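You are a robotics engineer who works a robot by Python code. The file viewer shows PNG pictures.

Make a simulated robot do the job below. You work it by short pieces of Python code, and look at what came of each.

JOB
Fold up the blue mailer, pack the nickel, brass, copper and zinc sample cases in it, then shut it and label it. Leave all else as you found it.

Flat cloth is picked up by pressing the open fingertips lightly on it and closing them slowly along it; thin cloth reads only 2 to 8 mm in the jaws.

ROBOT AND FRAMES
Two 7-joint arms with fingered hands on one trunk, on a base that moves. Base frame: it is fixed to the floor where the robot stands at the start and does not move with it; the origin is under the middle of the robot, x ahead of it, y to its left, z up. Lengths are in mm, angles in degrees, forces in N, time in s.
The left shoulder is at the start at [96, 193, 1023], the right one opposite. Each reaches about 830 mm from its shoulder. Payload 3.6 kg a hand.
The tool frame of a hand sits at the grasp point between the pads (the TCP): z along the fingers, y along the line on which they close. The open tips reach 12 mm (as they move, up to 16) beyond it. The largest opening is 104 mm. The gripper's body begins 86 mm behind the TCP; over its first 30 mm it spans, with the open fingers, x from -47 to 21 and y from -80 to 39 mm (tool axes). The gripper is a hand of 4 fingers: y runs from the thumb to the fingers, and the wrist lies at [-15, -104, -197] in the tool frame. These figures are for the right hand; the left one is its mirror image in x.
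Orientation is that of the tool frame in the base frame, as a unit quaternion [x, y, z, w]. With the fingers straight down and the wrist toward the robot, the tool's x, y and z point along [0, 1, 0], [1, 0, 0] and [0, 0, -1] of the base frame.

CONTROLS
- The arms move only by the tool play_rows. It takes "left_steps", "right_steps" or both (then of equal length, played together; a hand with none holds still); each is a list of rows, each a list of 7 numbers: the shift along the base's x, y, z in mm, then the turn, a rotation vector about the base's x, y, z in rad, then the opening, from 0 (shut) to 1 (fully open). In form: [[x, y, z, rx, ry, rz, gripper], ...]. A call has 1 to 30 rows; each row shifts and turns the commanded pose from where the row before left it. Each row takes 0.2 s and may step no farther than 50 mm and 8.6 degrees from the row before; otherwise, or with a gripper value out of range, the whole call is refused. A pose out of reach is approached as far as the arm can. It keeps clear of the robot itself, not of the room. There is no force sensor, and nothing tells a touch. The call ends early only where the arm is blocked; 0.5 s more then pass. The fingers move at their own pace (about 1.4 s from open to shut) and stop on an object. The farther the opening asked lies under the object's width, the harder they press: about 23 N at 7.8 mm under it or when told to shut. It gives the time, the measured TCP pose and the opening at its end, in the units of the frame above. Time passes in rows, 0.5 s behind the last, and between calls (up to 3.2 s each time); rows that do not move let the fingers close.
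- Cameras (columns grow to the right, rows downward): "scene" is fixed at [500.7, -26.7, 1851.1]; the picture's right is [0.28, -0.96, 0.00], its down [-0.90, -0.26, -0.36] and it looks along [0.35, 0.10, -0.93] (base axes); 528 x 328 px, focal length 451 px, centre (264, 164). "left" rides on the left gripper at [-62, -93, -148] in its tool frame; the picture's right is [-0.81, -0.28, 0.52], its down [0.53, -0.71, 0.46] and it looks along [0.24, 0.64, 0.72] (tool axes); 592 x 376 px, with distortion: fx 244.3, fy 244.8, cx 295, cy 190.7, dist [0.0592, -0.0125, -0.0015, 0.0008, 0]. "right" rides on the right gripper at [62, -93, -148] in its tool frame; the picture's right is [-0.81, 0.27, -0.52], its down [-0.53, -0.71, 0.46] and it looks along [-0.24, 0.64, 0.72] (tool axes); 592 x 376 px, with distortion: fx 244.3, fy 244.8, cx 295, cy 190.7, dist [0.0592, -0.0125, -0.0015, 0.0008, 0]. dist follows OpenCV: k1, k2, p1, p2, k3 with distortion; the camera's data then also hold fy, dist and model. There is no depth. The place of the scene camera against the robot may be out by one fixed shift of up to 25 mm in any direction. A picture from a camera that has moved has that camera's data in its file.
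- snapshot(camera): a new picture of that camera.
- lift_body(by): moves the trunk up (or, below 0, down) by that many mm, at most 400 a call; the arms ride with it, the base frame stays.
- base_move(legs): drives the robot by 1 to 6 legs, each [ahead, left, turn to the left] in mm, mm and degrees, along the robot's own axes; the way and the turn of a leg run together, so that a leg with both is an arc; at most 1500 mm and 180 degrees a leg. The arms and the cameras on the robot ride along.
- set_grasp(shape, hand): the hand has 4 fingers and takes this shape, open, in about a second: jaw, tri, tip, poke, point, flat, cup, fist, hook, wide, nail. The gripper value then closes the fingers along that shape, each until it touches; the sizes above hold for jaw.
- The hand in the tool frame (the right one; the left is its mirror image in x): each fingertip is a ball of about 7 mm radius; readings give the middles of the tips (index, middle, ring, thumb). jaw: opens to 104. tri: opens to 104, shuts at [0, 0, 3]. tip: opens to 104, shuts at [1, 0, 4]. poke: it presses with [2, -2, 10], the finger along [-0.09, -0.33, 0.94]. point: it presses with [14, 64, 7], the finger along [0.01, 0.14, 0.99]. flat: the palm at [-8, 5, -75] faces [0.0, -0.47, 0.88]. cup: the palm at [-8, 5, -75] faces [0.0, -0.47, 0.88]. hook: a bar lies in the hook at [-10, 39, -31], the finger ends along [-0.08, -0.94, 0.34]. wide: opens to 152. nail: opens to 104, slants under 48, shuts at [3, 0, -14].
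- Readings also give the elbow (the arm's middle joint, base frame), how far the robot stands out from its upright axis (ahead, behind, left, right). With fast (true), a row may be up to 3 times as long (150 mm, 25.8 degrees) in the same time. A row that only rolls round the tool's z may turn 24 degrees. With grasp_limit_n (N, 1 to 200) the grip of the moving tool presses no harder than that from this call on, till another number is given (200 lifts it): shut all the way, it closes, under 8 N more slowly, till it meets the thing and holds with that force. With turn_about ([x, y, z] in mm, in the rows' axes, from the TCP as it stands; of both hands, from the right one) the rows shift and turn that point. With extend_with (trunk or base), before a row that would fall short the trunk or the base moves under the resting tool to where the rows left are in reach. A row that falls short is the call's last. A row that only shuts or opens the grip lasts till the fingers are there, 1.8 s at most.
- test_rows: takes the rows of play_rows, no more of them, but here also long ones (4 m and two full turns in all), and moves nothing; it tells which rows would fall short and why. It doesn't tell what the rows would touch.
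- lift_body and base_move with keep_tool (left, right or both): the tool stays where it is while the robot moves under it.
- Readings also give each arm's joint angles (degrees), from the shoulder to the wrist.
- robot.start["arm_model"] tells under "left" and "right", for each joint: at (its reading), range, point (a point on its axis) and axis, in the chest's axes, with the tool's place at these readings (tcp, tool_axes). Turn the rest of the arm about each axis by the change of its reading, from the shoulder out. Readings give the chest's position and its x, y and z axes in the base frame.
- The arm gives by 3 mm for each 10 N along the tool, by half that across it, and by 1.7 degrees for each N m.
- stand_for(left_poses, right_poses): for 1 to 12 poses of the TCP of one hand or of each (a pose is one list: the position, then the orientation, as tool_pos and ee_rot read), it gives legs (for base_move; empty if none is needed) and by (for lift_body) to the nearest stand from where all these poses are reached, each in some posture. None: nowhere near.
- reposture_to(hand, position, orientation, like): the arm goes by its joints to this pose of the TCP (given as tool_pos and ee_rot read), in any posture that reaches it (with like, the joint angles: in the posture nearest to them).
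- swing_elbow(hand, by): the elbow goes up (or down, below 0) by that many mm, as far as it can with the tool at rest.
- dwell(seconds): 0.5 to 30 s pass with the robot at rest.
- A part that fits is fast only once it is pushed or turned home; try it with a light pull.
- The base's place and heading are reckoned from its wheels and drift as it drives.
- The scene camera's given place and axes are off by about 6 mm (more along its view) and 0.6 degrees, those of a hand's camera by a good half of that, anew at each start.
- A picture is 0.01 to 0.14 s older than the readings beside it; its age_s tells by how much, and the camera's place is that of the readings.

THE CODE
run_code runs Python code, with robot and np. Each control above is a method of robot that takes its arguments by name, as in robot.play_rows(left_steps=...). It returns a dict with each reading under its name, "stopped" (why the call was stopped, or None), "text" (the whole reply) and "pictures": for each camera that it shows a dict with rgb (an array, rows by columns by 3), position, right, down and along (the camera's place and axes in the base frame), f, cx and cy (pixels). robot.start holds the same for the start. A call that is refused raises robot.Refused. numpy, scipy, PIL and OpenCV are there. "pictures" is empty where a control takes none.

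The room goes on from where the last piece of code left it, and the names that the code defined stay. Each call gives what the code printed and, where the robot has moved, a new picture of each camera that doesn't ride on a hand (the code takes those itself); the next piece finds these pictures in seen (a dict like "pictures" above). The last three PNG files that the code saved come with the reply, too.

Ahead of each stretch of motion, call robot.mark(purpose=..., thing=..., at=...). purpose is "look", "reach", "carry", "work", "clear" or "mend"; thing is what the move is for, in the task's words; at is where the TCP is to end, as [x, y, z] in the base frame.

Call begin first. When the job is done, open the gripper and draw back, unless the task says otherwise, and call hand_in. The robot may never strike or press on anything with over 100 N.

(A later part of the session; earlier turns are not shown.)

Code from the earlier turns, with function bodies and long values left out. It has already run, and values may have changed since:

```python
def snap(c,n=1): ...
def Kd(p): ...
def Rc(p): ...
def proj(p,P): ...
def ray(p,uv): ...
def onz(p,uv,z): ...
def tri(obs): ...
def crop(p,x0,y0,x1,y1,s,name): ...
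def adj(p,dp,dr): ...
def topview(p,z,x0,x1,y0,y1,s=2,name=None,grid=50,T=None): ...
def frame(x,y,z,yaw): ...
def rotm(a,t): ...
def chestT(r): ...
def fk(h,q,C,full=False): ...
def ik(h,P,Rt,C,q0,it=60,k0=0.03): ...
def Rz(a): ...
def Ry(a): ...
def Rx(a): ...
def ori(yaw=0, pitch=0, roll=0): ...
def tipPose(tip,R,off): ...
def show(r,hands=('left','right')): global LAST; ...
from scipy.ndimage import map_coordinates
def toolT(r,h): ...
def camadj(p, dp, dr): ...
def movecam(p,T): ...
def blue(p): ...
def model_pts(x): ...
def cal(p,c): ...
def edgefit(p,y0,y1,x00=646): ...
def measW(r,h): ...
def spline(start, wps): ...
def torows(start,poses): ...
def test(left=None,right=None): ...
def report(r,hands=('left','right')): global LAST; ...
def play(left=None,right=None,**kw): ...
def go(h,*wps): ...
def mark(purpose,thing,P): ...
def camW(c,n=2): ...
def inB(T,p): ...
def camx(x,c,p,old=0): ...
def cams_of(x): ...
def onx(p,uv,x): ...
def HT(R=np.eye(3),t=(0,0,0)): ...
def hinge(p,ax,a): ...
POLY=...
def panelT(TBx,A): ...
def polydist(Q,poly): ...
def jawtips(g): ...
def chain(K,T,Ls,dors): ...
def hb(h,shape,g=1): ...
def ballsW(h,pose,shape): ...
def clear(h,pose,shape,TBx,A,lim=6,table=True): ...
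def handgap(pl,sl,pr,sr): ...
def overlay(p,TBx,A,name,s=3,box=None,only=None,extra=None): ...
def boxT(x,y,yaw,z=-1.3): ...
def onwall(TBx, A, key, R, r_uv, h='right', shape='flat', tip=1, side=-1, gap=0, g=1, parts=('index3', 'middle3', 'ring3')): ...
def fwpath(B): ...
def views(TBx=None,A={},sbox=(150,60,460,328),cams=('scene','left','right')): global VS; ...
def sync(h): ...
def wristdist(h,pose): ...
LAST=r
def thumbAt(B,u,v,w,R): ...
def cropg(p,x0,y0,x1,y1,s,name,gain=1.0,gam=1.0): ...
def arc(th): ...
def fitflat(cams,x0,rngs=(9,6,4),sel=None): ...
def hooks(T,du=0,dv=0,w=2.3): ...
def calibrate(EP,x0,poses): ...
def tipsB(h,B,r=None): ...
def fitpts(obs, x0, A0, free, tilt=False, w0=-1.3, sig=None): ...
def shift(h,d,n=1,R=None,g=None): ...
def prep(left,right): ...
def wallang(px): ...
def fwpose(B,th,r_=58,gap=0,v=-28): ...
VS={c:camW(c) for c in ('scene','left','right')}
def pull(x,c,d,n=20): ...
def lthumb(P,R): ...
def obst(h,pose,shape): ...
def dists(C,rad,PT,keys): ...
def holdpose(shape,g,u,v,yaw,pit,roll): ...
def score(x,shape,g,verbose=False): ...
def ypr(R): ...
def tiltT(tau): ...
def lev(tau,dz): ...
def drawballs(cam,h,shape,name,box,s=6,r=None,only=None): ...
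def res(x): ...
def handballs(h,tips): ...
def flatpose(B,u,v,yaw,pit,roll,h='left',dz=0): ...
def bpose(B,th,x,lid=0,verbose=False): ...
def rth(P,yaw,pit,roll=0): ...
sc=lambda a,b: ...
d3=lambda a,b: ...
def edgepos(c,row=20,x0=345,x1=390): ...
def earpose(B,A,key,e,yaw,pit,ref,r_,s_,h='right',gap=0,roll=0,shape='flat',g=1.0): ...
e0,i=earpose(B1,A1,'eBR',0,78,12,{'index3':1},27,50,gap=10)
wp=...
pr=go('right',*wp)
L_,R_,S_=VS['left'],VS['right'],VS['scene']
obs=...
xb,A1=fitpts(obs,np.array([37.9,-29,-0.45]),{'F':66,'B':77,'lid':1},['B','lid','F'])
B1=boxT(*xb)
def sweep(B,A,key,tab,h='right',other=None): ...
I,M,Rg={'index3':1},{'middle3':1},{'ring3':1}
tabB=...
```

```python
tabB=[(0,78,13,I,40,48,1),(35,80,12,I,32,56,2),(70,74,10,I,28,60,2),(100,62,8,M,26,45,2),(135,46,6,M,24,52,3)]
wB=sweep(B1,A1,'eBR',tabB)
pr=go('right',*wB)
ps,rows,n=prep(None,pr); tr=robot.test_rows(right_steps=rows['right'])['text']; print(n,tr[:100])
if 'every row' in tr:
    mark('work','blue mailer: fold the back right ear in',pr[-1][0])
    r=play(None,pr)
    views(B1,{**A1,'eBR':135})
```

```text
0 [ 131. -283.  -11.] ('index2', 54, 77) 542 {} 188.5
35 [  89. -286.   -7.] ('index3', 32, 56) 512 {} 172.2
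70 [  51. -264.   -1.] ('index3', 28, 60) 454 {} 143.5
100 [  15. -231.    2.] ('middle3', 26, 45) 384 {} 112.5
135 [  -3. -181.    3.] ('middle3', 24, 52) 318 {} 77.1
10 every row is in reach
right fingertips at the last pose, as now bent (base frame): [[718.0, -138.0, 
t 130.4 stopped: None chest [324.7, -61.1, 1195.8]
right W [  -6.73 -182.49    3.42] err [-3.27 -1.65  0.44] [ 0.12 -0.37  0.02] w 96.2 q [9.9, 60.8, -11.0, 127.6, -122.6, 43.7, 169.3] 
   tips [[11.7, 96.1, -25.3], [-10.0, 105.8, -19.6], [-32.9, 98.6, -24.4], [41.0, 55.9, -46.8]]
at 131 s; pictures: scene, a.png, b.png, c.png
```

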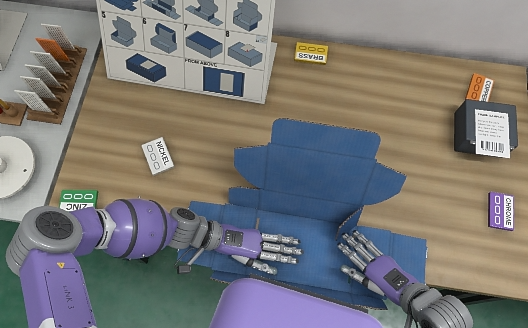

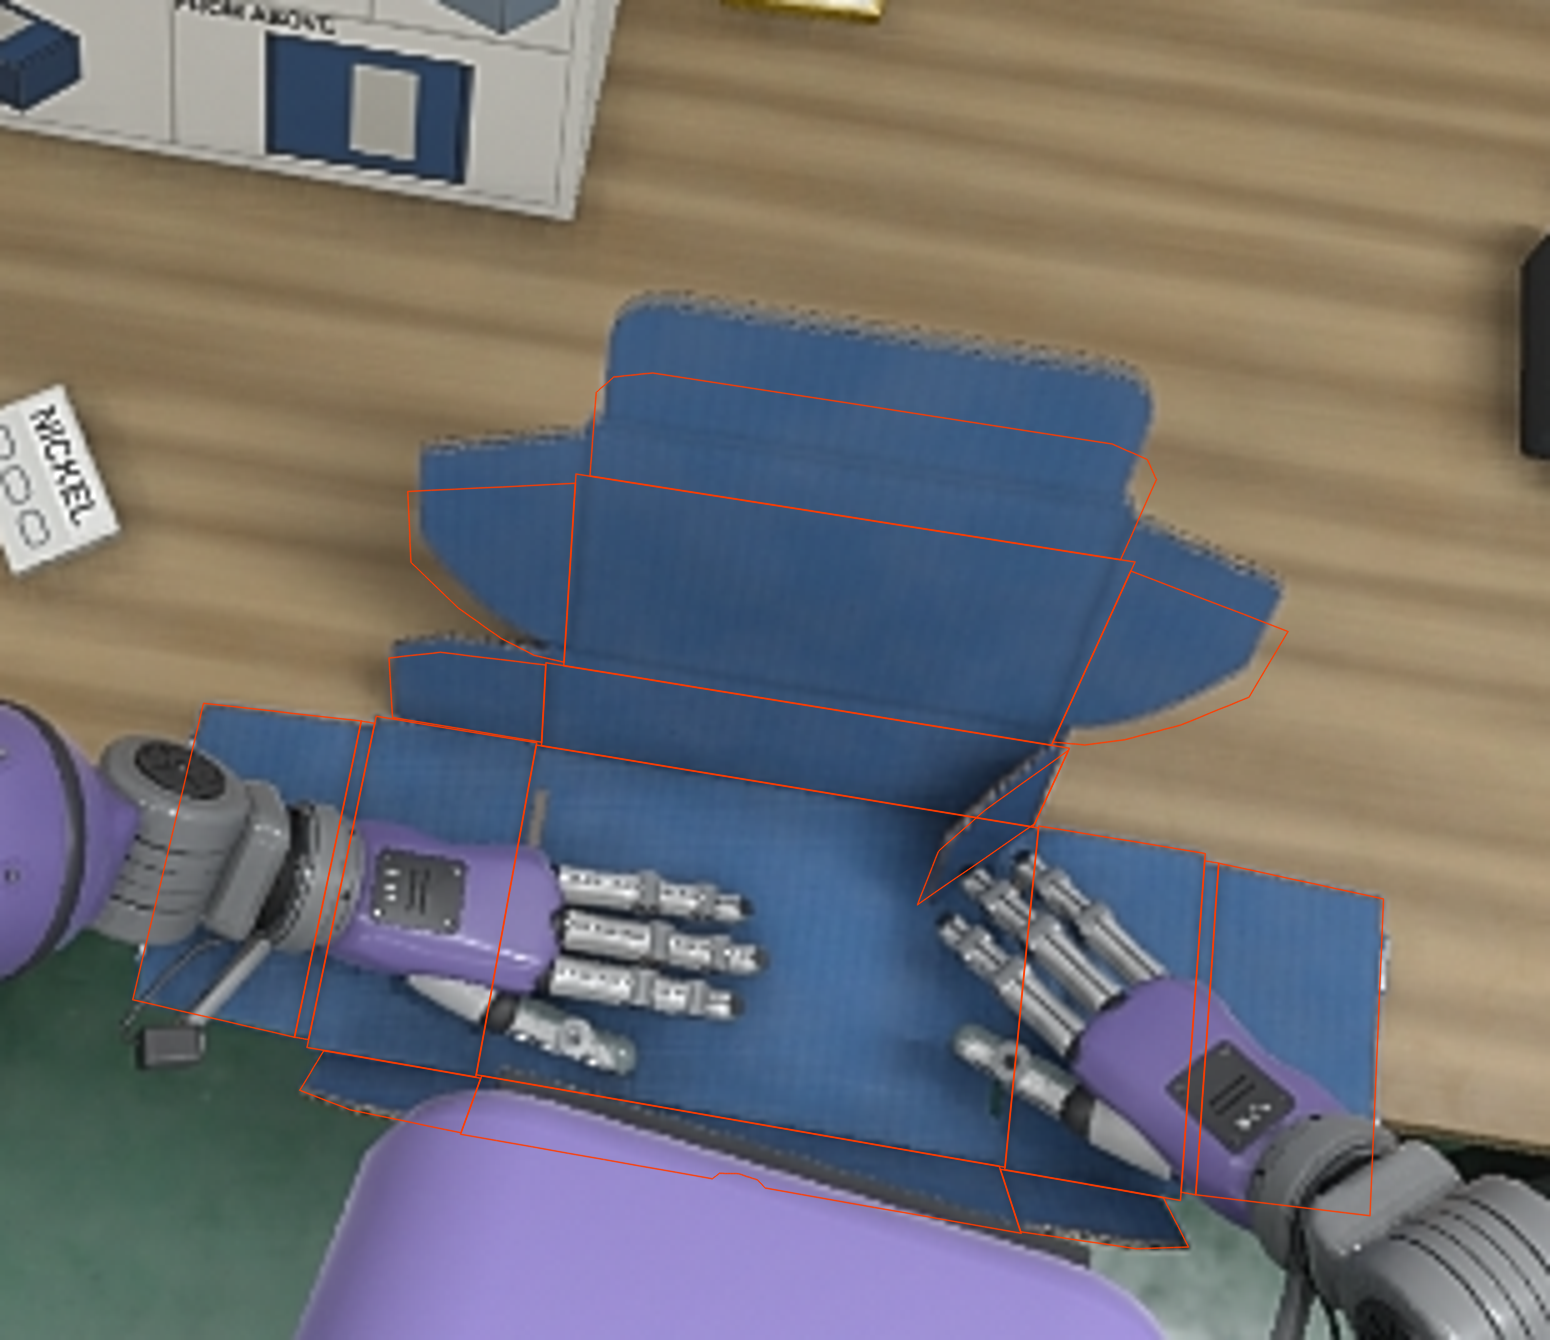

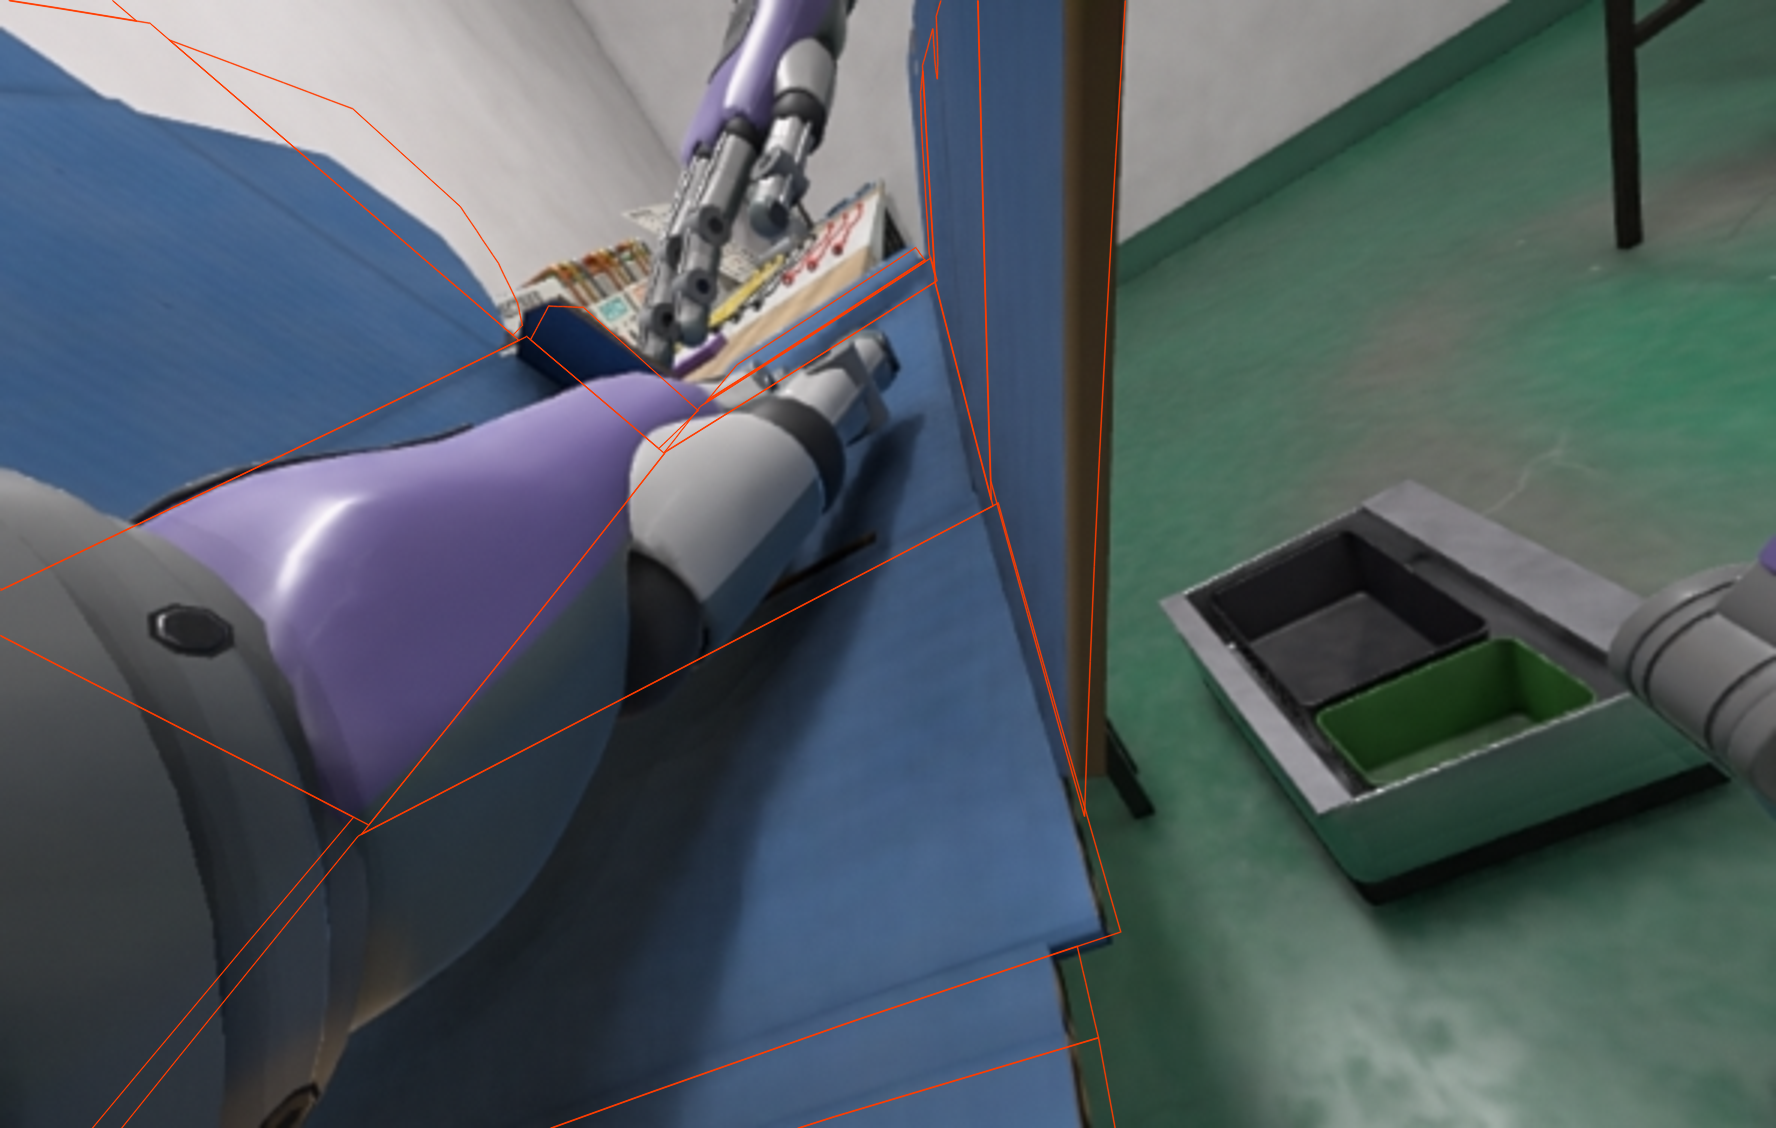

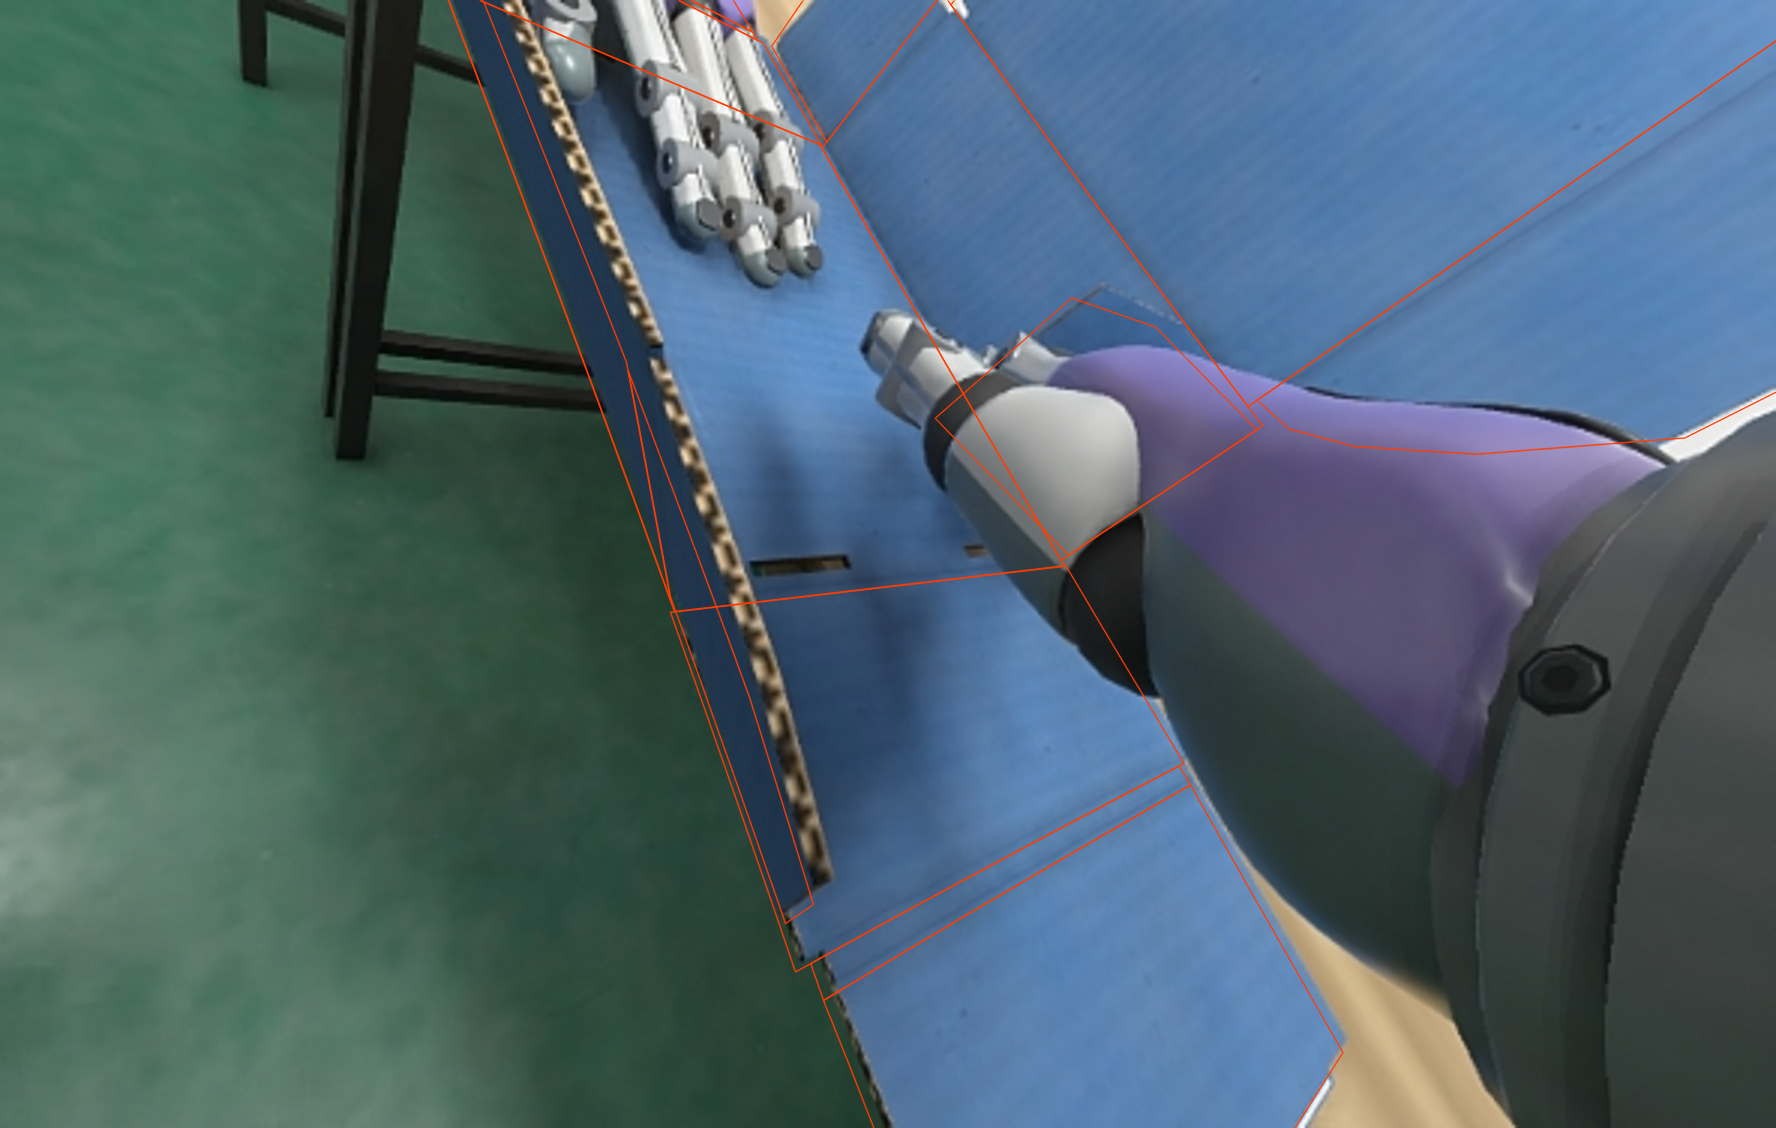

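```python
def fitB(c,lo=55,hi=95):
    # back wall angle from the lid's blue outline in the scene picture
    Bm=blue(c); best=[]
    for b in np.arange(lo,hi,0.25):
        T=panelT(B1,{'B':b,'lid':0.7})['tuck']; vs=np.linspace(-70,70,15)
        i_=proj(c,[inB(T,[372,v,0]) for v in vs]); o_=proj(c,[inB(T,[384,v,0]) for v in vs])
        f=lambda uv: map_coordinates(Bm,[uv[:,1]-.5,uv[:,0]-.5],order=1).mean()
        best.append((f(i_)-f(o_),b))
    return max(best)[1]
print([fitB(camW('scene',1)) for k in range(3)])
r=robot.dwell(seconds=20); report(r,('right',))
print([fitB(camW('scene',1)) for k in range(3)])
```

```text
[np.float64(69.5), np.float64(69.5), np.float64(69.5)]
t 150.8 stopped: None chest [324.6, -61.0, 1195.7]
right W [  -6.88 -182.07    3.72] err [-3.41 -1.23  0.74] [ 0.22 -0.16 -0.08] w 96.2 q [9.9, 60.8, -11.0, 127.7, -122.7, 43.6, 169.4] 
   tips [[11.7, 96.1, -25.3], [-10.5, 105.4, -19.3], [-32.9, 98.6, -24.4], [41.0, 55.9, -46.8]]
[np.float64(64.5), np.float64(64.25), np.float64(64.25)]
at 151 s; pictures: scene
```

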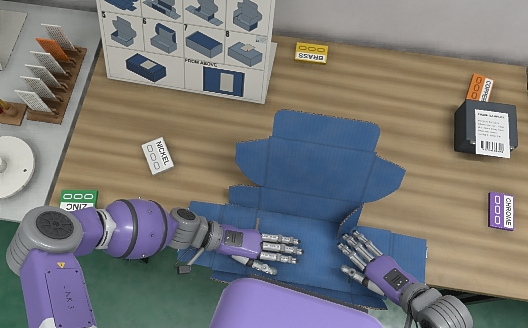

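```python
A1={'F':67,'B':65,'lid':0.7,'eBR':72}
def tipW(B,uvw,yaw,pit,roll=0,part='middle3',h='right',shape='flat',g=1.0):
    o,nm=hb(h,shape,g); R=B[:3,:3]@ori(yaw,pit,roll); return (inB(B,uvw)-R@o[nm==part][-1,:3],R,g)
print(tipsB('right',B1))
w1=earpose(B1,A1,'eBR',98,58,8,M,24,54)[0]
w2=tipW(B1,(-5,-185,48),66,8); w3=tipW(B1,(-75,-228,48),66,8); w4=tipW(B1,(-128,-195,40),60,8)
pr=go('right',(*w1,2),(*w2,3),(*w3,3),(*w4,3))
for p in pr: print(p[0].round(0),ypr(p[1]),wristdist('right',p),clear('right',p,'flat',B1,A1,lim=9))
test(None,pr)
tabF=[(0,58,8,{'middle3':.5,'ring3':.5},30,52,2),(35,62,8,M,28,52,2),(70,76,8,M,26,52,2),(100,92,8,{'middle3':.5,'index3':.5},24,52,2),(135,106,8,I,24,58,3)]
wF=sweep(B1,A1,'eFR',tabF)
```

```text
[[  15.33  -78.73   40.68]
 [  38.16  -87.06   35.71]
 [  49.16 -107.9    40.02]
 [ -35.15  -88.75   57.68]]
[   4. -200.    7.] [50.9  7.1  0. ] 340 {'eBR': (-9.0, 'ring2', 'out')}
[   9. -227.   11.] [57.2  8.   0. ] 366 {'eBR': (-5.4, 'middle2', 'in')}
[   4. -253.   13.] [61.  8. -0.] 382 {'eBR': (-6.5, 'middle3', 'out')}
[  -9. -280.   14.] [64.  8. -0.] 394 {}
[ -24. -302.   14.] [65.2  8.   0. ] 401 {}
[ -44. -321.   14.] [65.2  8.   0. ] 401 {}
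[ -69. -337.   14.] [65.2  8.   0. ] 399 {}
[ -94. -344.   14.] [65.2  8.   0. ] 393 {}
[-118. -336.   12.] [63.9  8.   0. ] 376 {}
[-142. -319.    9.] [61.2  8.   0. ] 352 {}
[-156. -304.    6.] [59.2  8.  -0. ] 336 {}
every row is in reach
right fingertips at the last pose, as now bent (base frame): [[563.0, -273.0, 846.0], [587.0, -273.0, 842.0], [605.0, -289.0, 846.0], [520.0, -301.0, 862.0]]
0 [-141. -266.  -14.] ('ring3', 29, 61) 324 {} 177.2
35 [ -93. -277.    1.] ('ring3', 26, 76) 347 {} 167.8
70 [ -47. -266.    8.] ('middle3', 26, 52) 384 {} 141.4
100 [  -1. -245.    7.] ('middle3', 18, 62) 431 {} 110.7
135 [  26. -195.    3.] ('index3', 24, 58) 456 {'eBR': (9.8, 'ring1', 'in')} 64.2
at 151 s; pictures: scene
```

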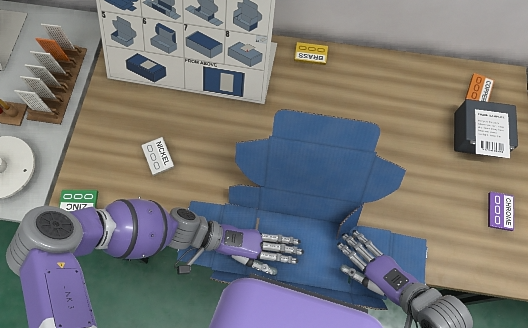

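```python
mark('reach','blue mailer: front right ear',pr[-1][0])
r=play(None,pr)
print([fitB(camW('scene',1)) for k in range(2)])
views(B1,A1)
```

```text
t 153.4 stopped: None chest [326.3, -60.3, 1193.0]
right W [-156.4  -303.79    5.02] err [-0.84  0.41 -1.24] [-0.11 -0.21 -0.22] w 96.2 q [-38.8, 44.6, 40.7, 123.9, -77.3, 57.3, 102.3] 
   tips [[11.7, 96.1, -25.3], [-10.8, 105.9, -19.1], [-32.9, 98.6, -24.4], [41.0, 55.9, -46.8]]
[np.float64(64.25), np.float64(64.25)]
at 153 s; pictures: scene, a.png, b.png, c.png
```

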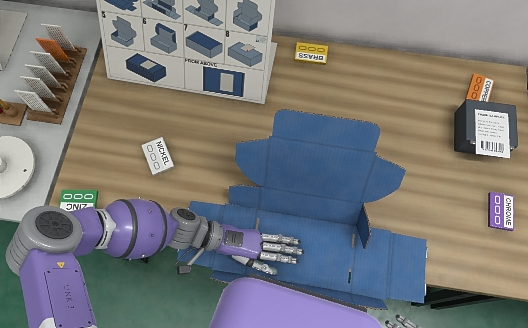

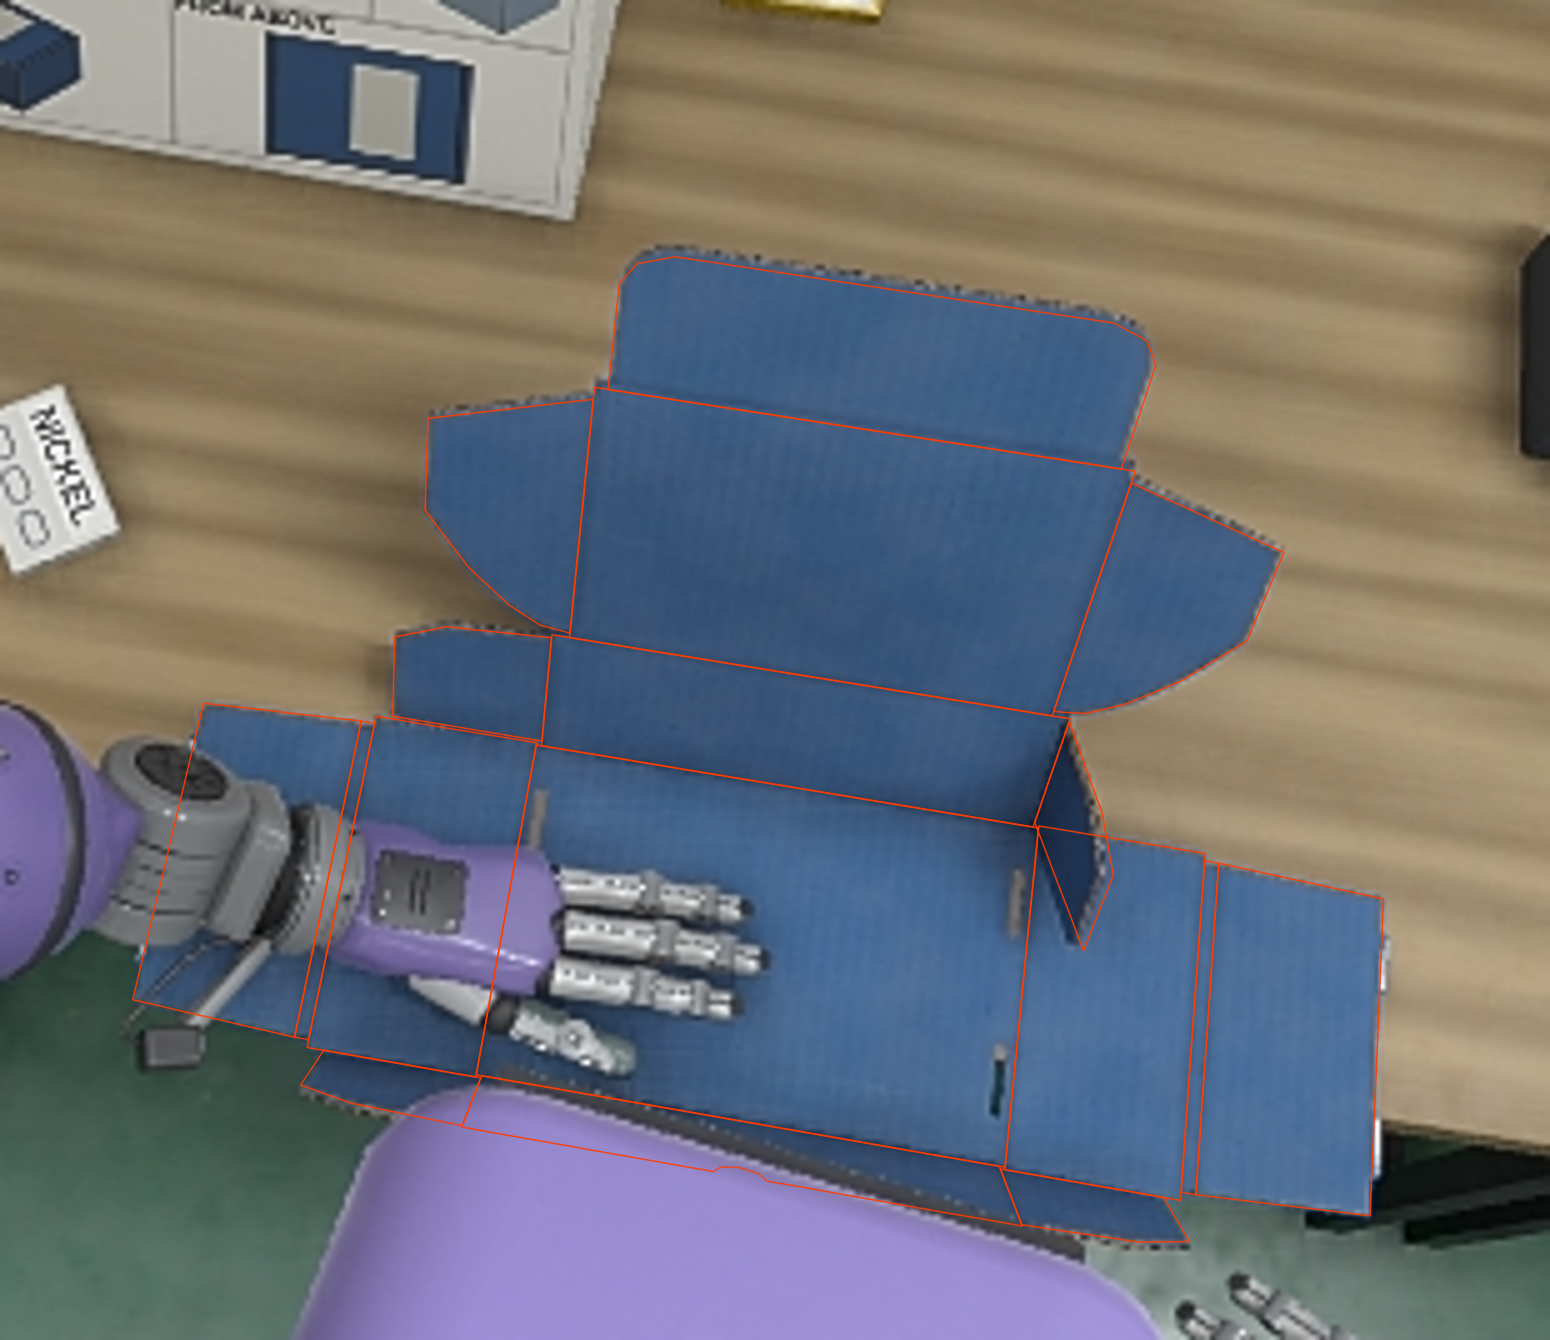

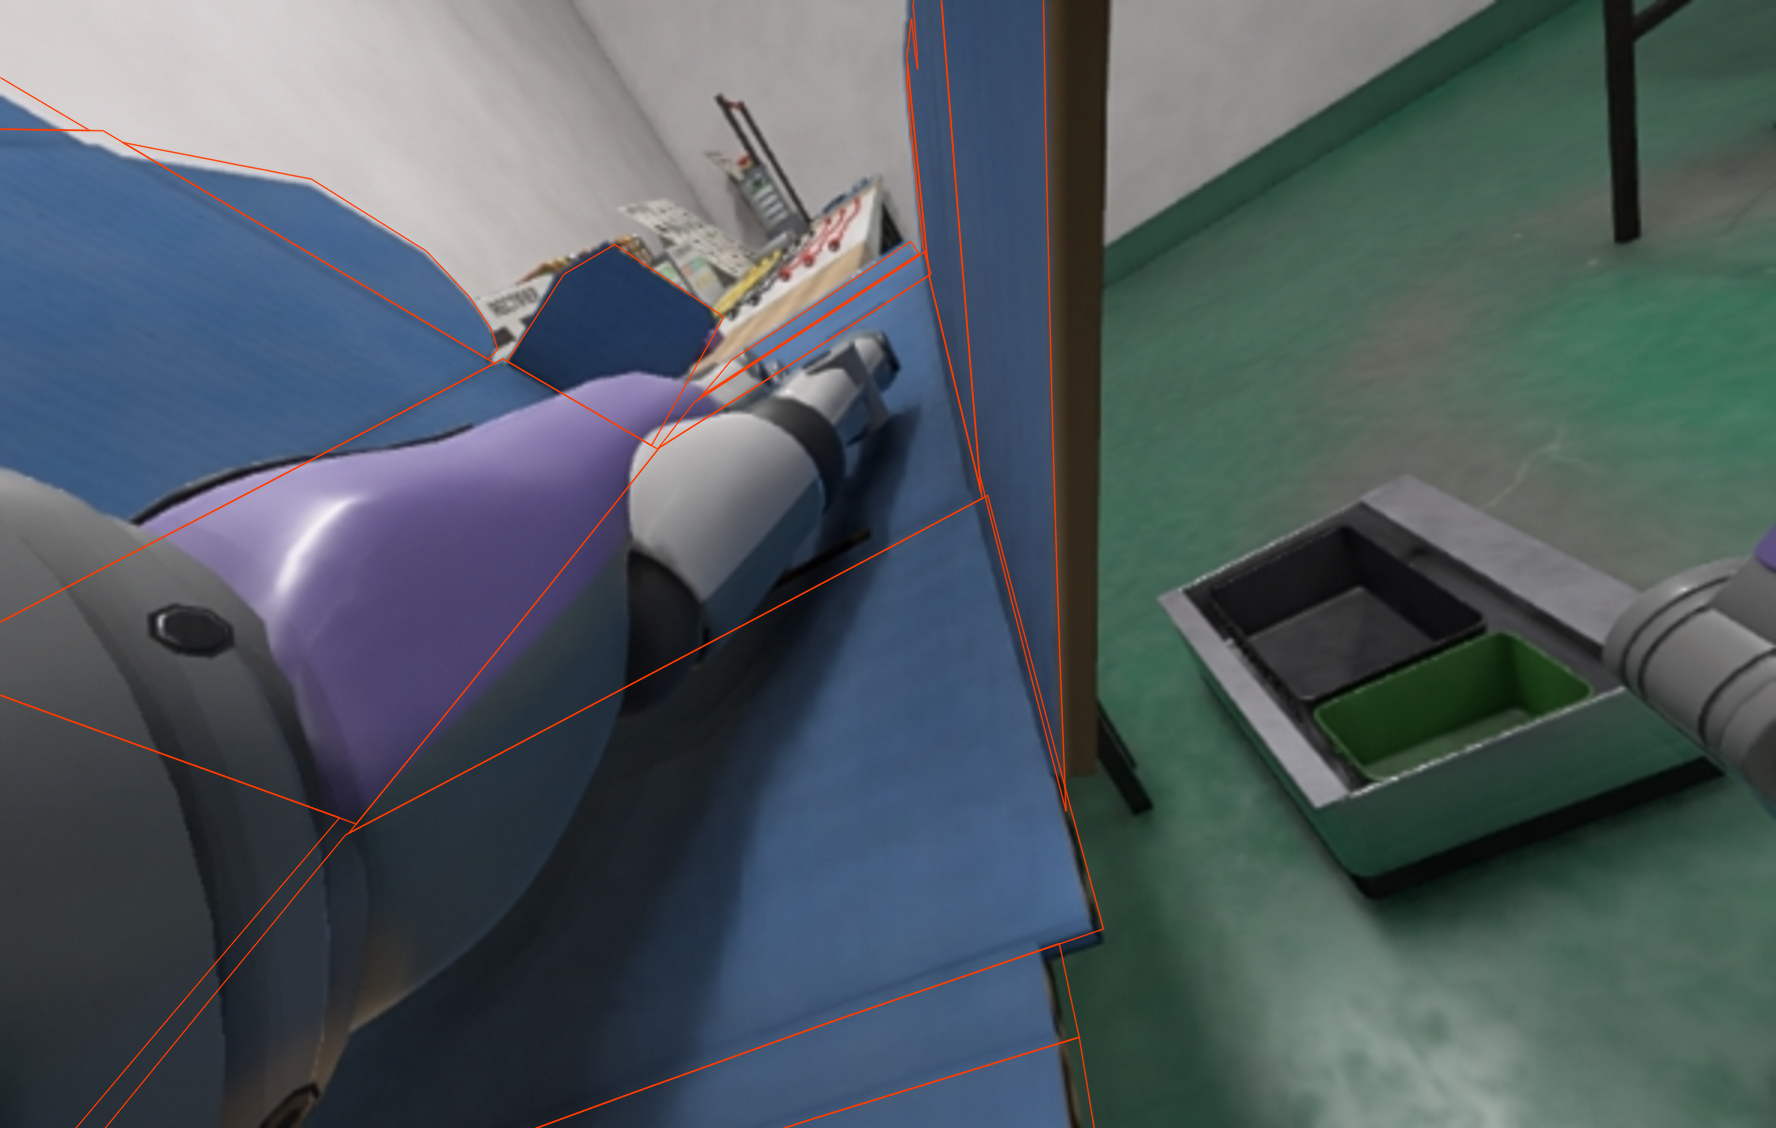

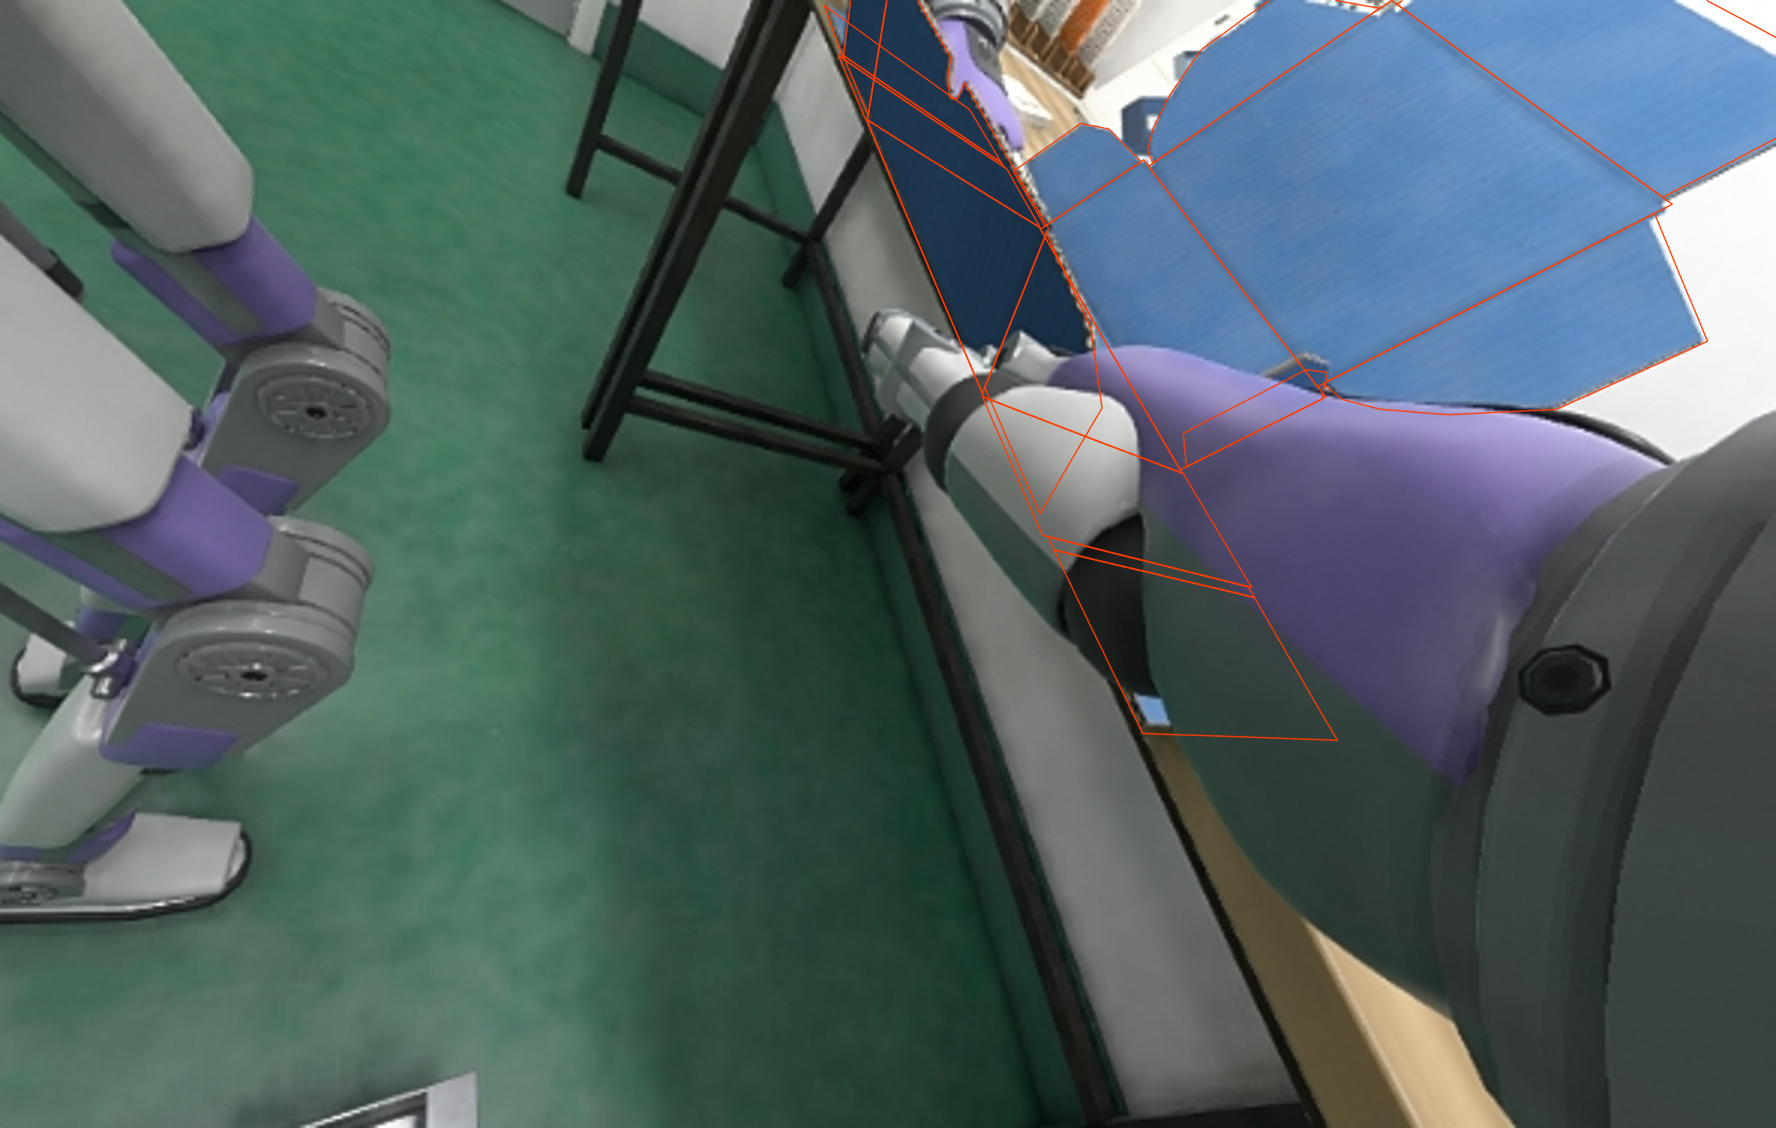

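```python
A1={'F':67,'B':64.3,'lid':0.7,'eBR':72}
tabF=[(0,59,8,{'middle3':.5,'ring3':.5},32,48,2),(35,64,8,M,28,42,2),(70,77,8,M,26,50,2),(102,90,7,{'middle3':.5,'index3':.5},26,48,2),(145,104,5,I,24,58,3)]
wF=sweep(B1,A1,'eFR',tabF)
pr=go('right',*wF)
for p in pr: print({k:v for k,v in clear('right',p,'flat',B1,{**A1,'eFR':175},lim=8).items() if k!='eFR'},end=' ')
ps,rows,n=prep(None,pr); tr=robot.test_rows(right_steps=rows['right'])['text']; print(n,tr[:100])
```

```text
0 [-140. -263.  -12.] ('ring3', 31, 57) 320 {} 172.8
35 [ -96. -272.   -2.] ('ring3', 25, 66) 345 {} 161.9
70 [ -47. -266.    7.] ('middle3', 26, 50) 384 {} 139.6
102 [  -9. -243.    9.] ('middle3', 20, 58) 416 {} 108.9
145 [  18. -190.    5.] ('index3', 24, 58) 433 {} 57.1
{} {} {} {} {} {} {} {} {} {} {} 11 every row is in reach
right fingertips at the last pose, as now bent (base frame): [[649.0, -142.0,
at 153 s; pictures: scene
```

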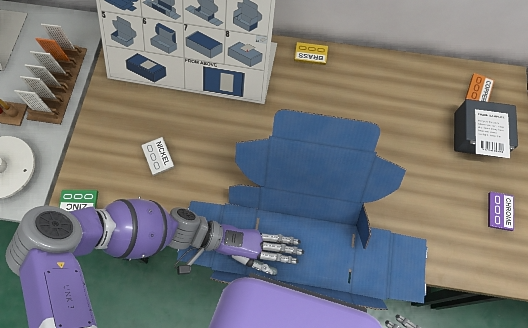

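```python
mark('work','blue mailer: fold the front right ear in',pr[-1][0])
r=play(None,pr)
print([fitB(camW('scene',1)) for k in range(2)])
views(B1,{**A1,'eFR':145})
```

```text
t 156.2 stopped: None chest [325.8, -60.1, 1194.6]
right W [  15.32 -190.98    5.22] err [-2.35 -1.13 -0.1 ] [0.13 0.01 0.04] w 0.0 q [46.1, 51.4, -28.0, 98.8, -84.6, 84.1, 99.9] 
   tips [[11.0, 95.5, -24.0], [-12.2, 106.0, -20.3], [-32.0, 97.7, -24.0], [41.0, 55.9, -46.8]]
[np.float64(64.25), np.float64(64.25)]
at 156 s; pictures: scene, a.png, b.png, c.png
```

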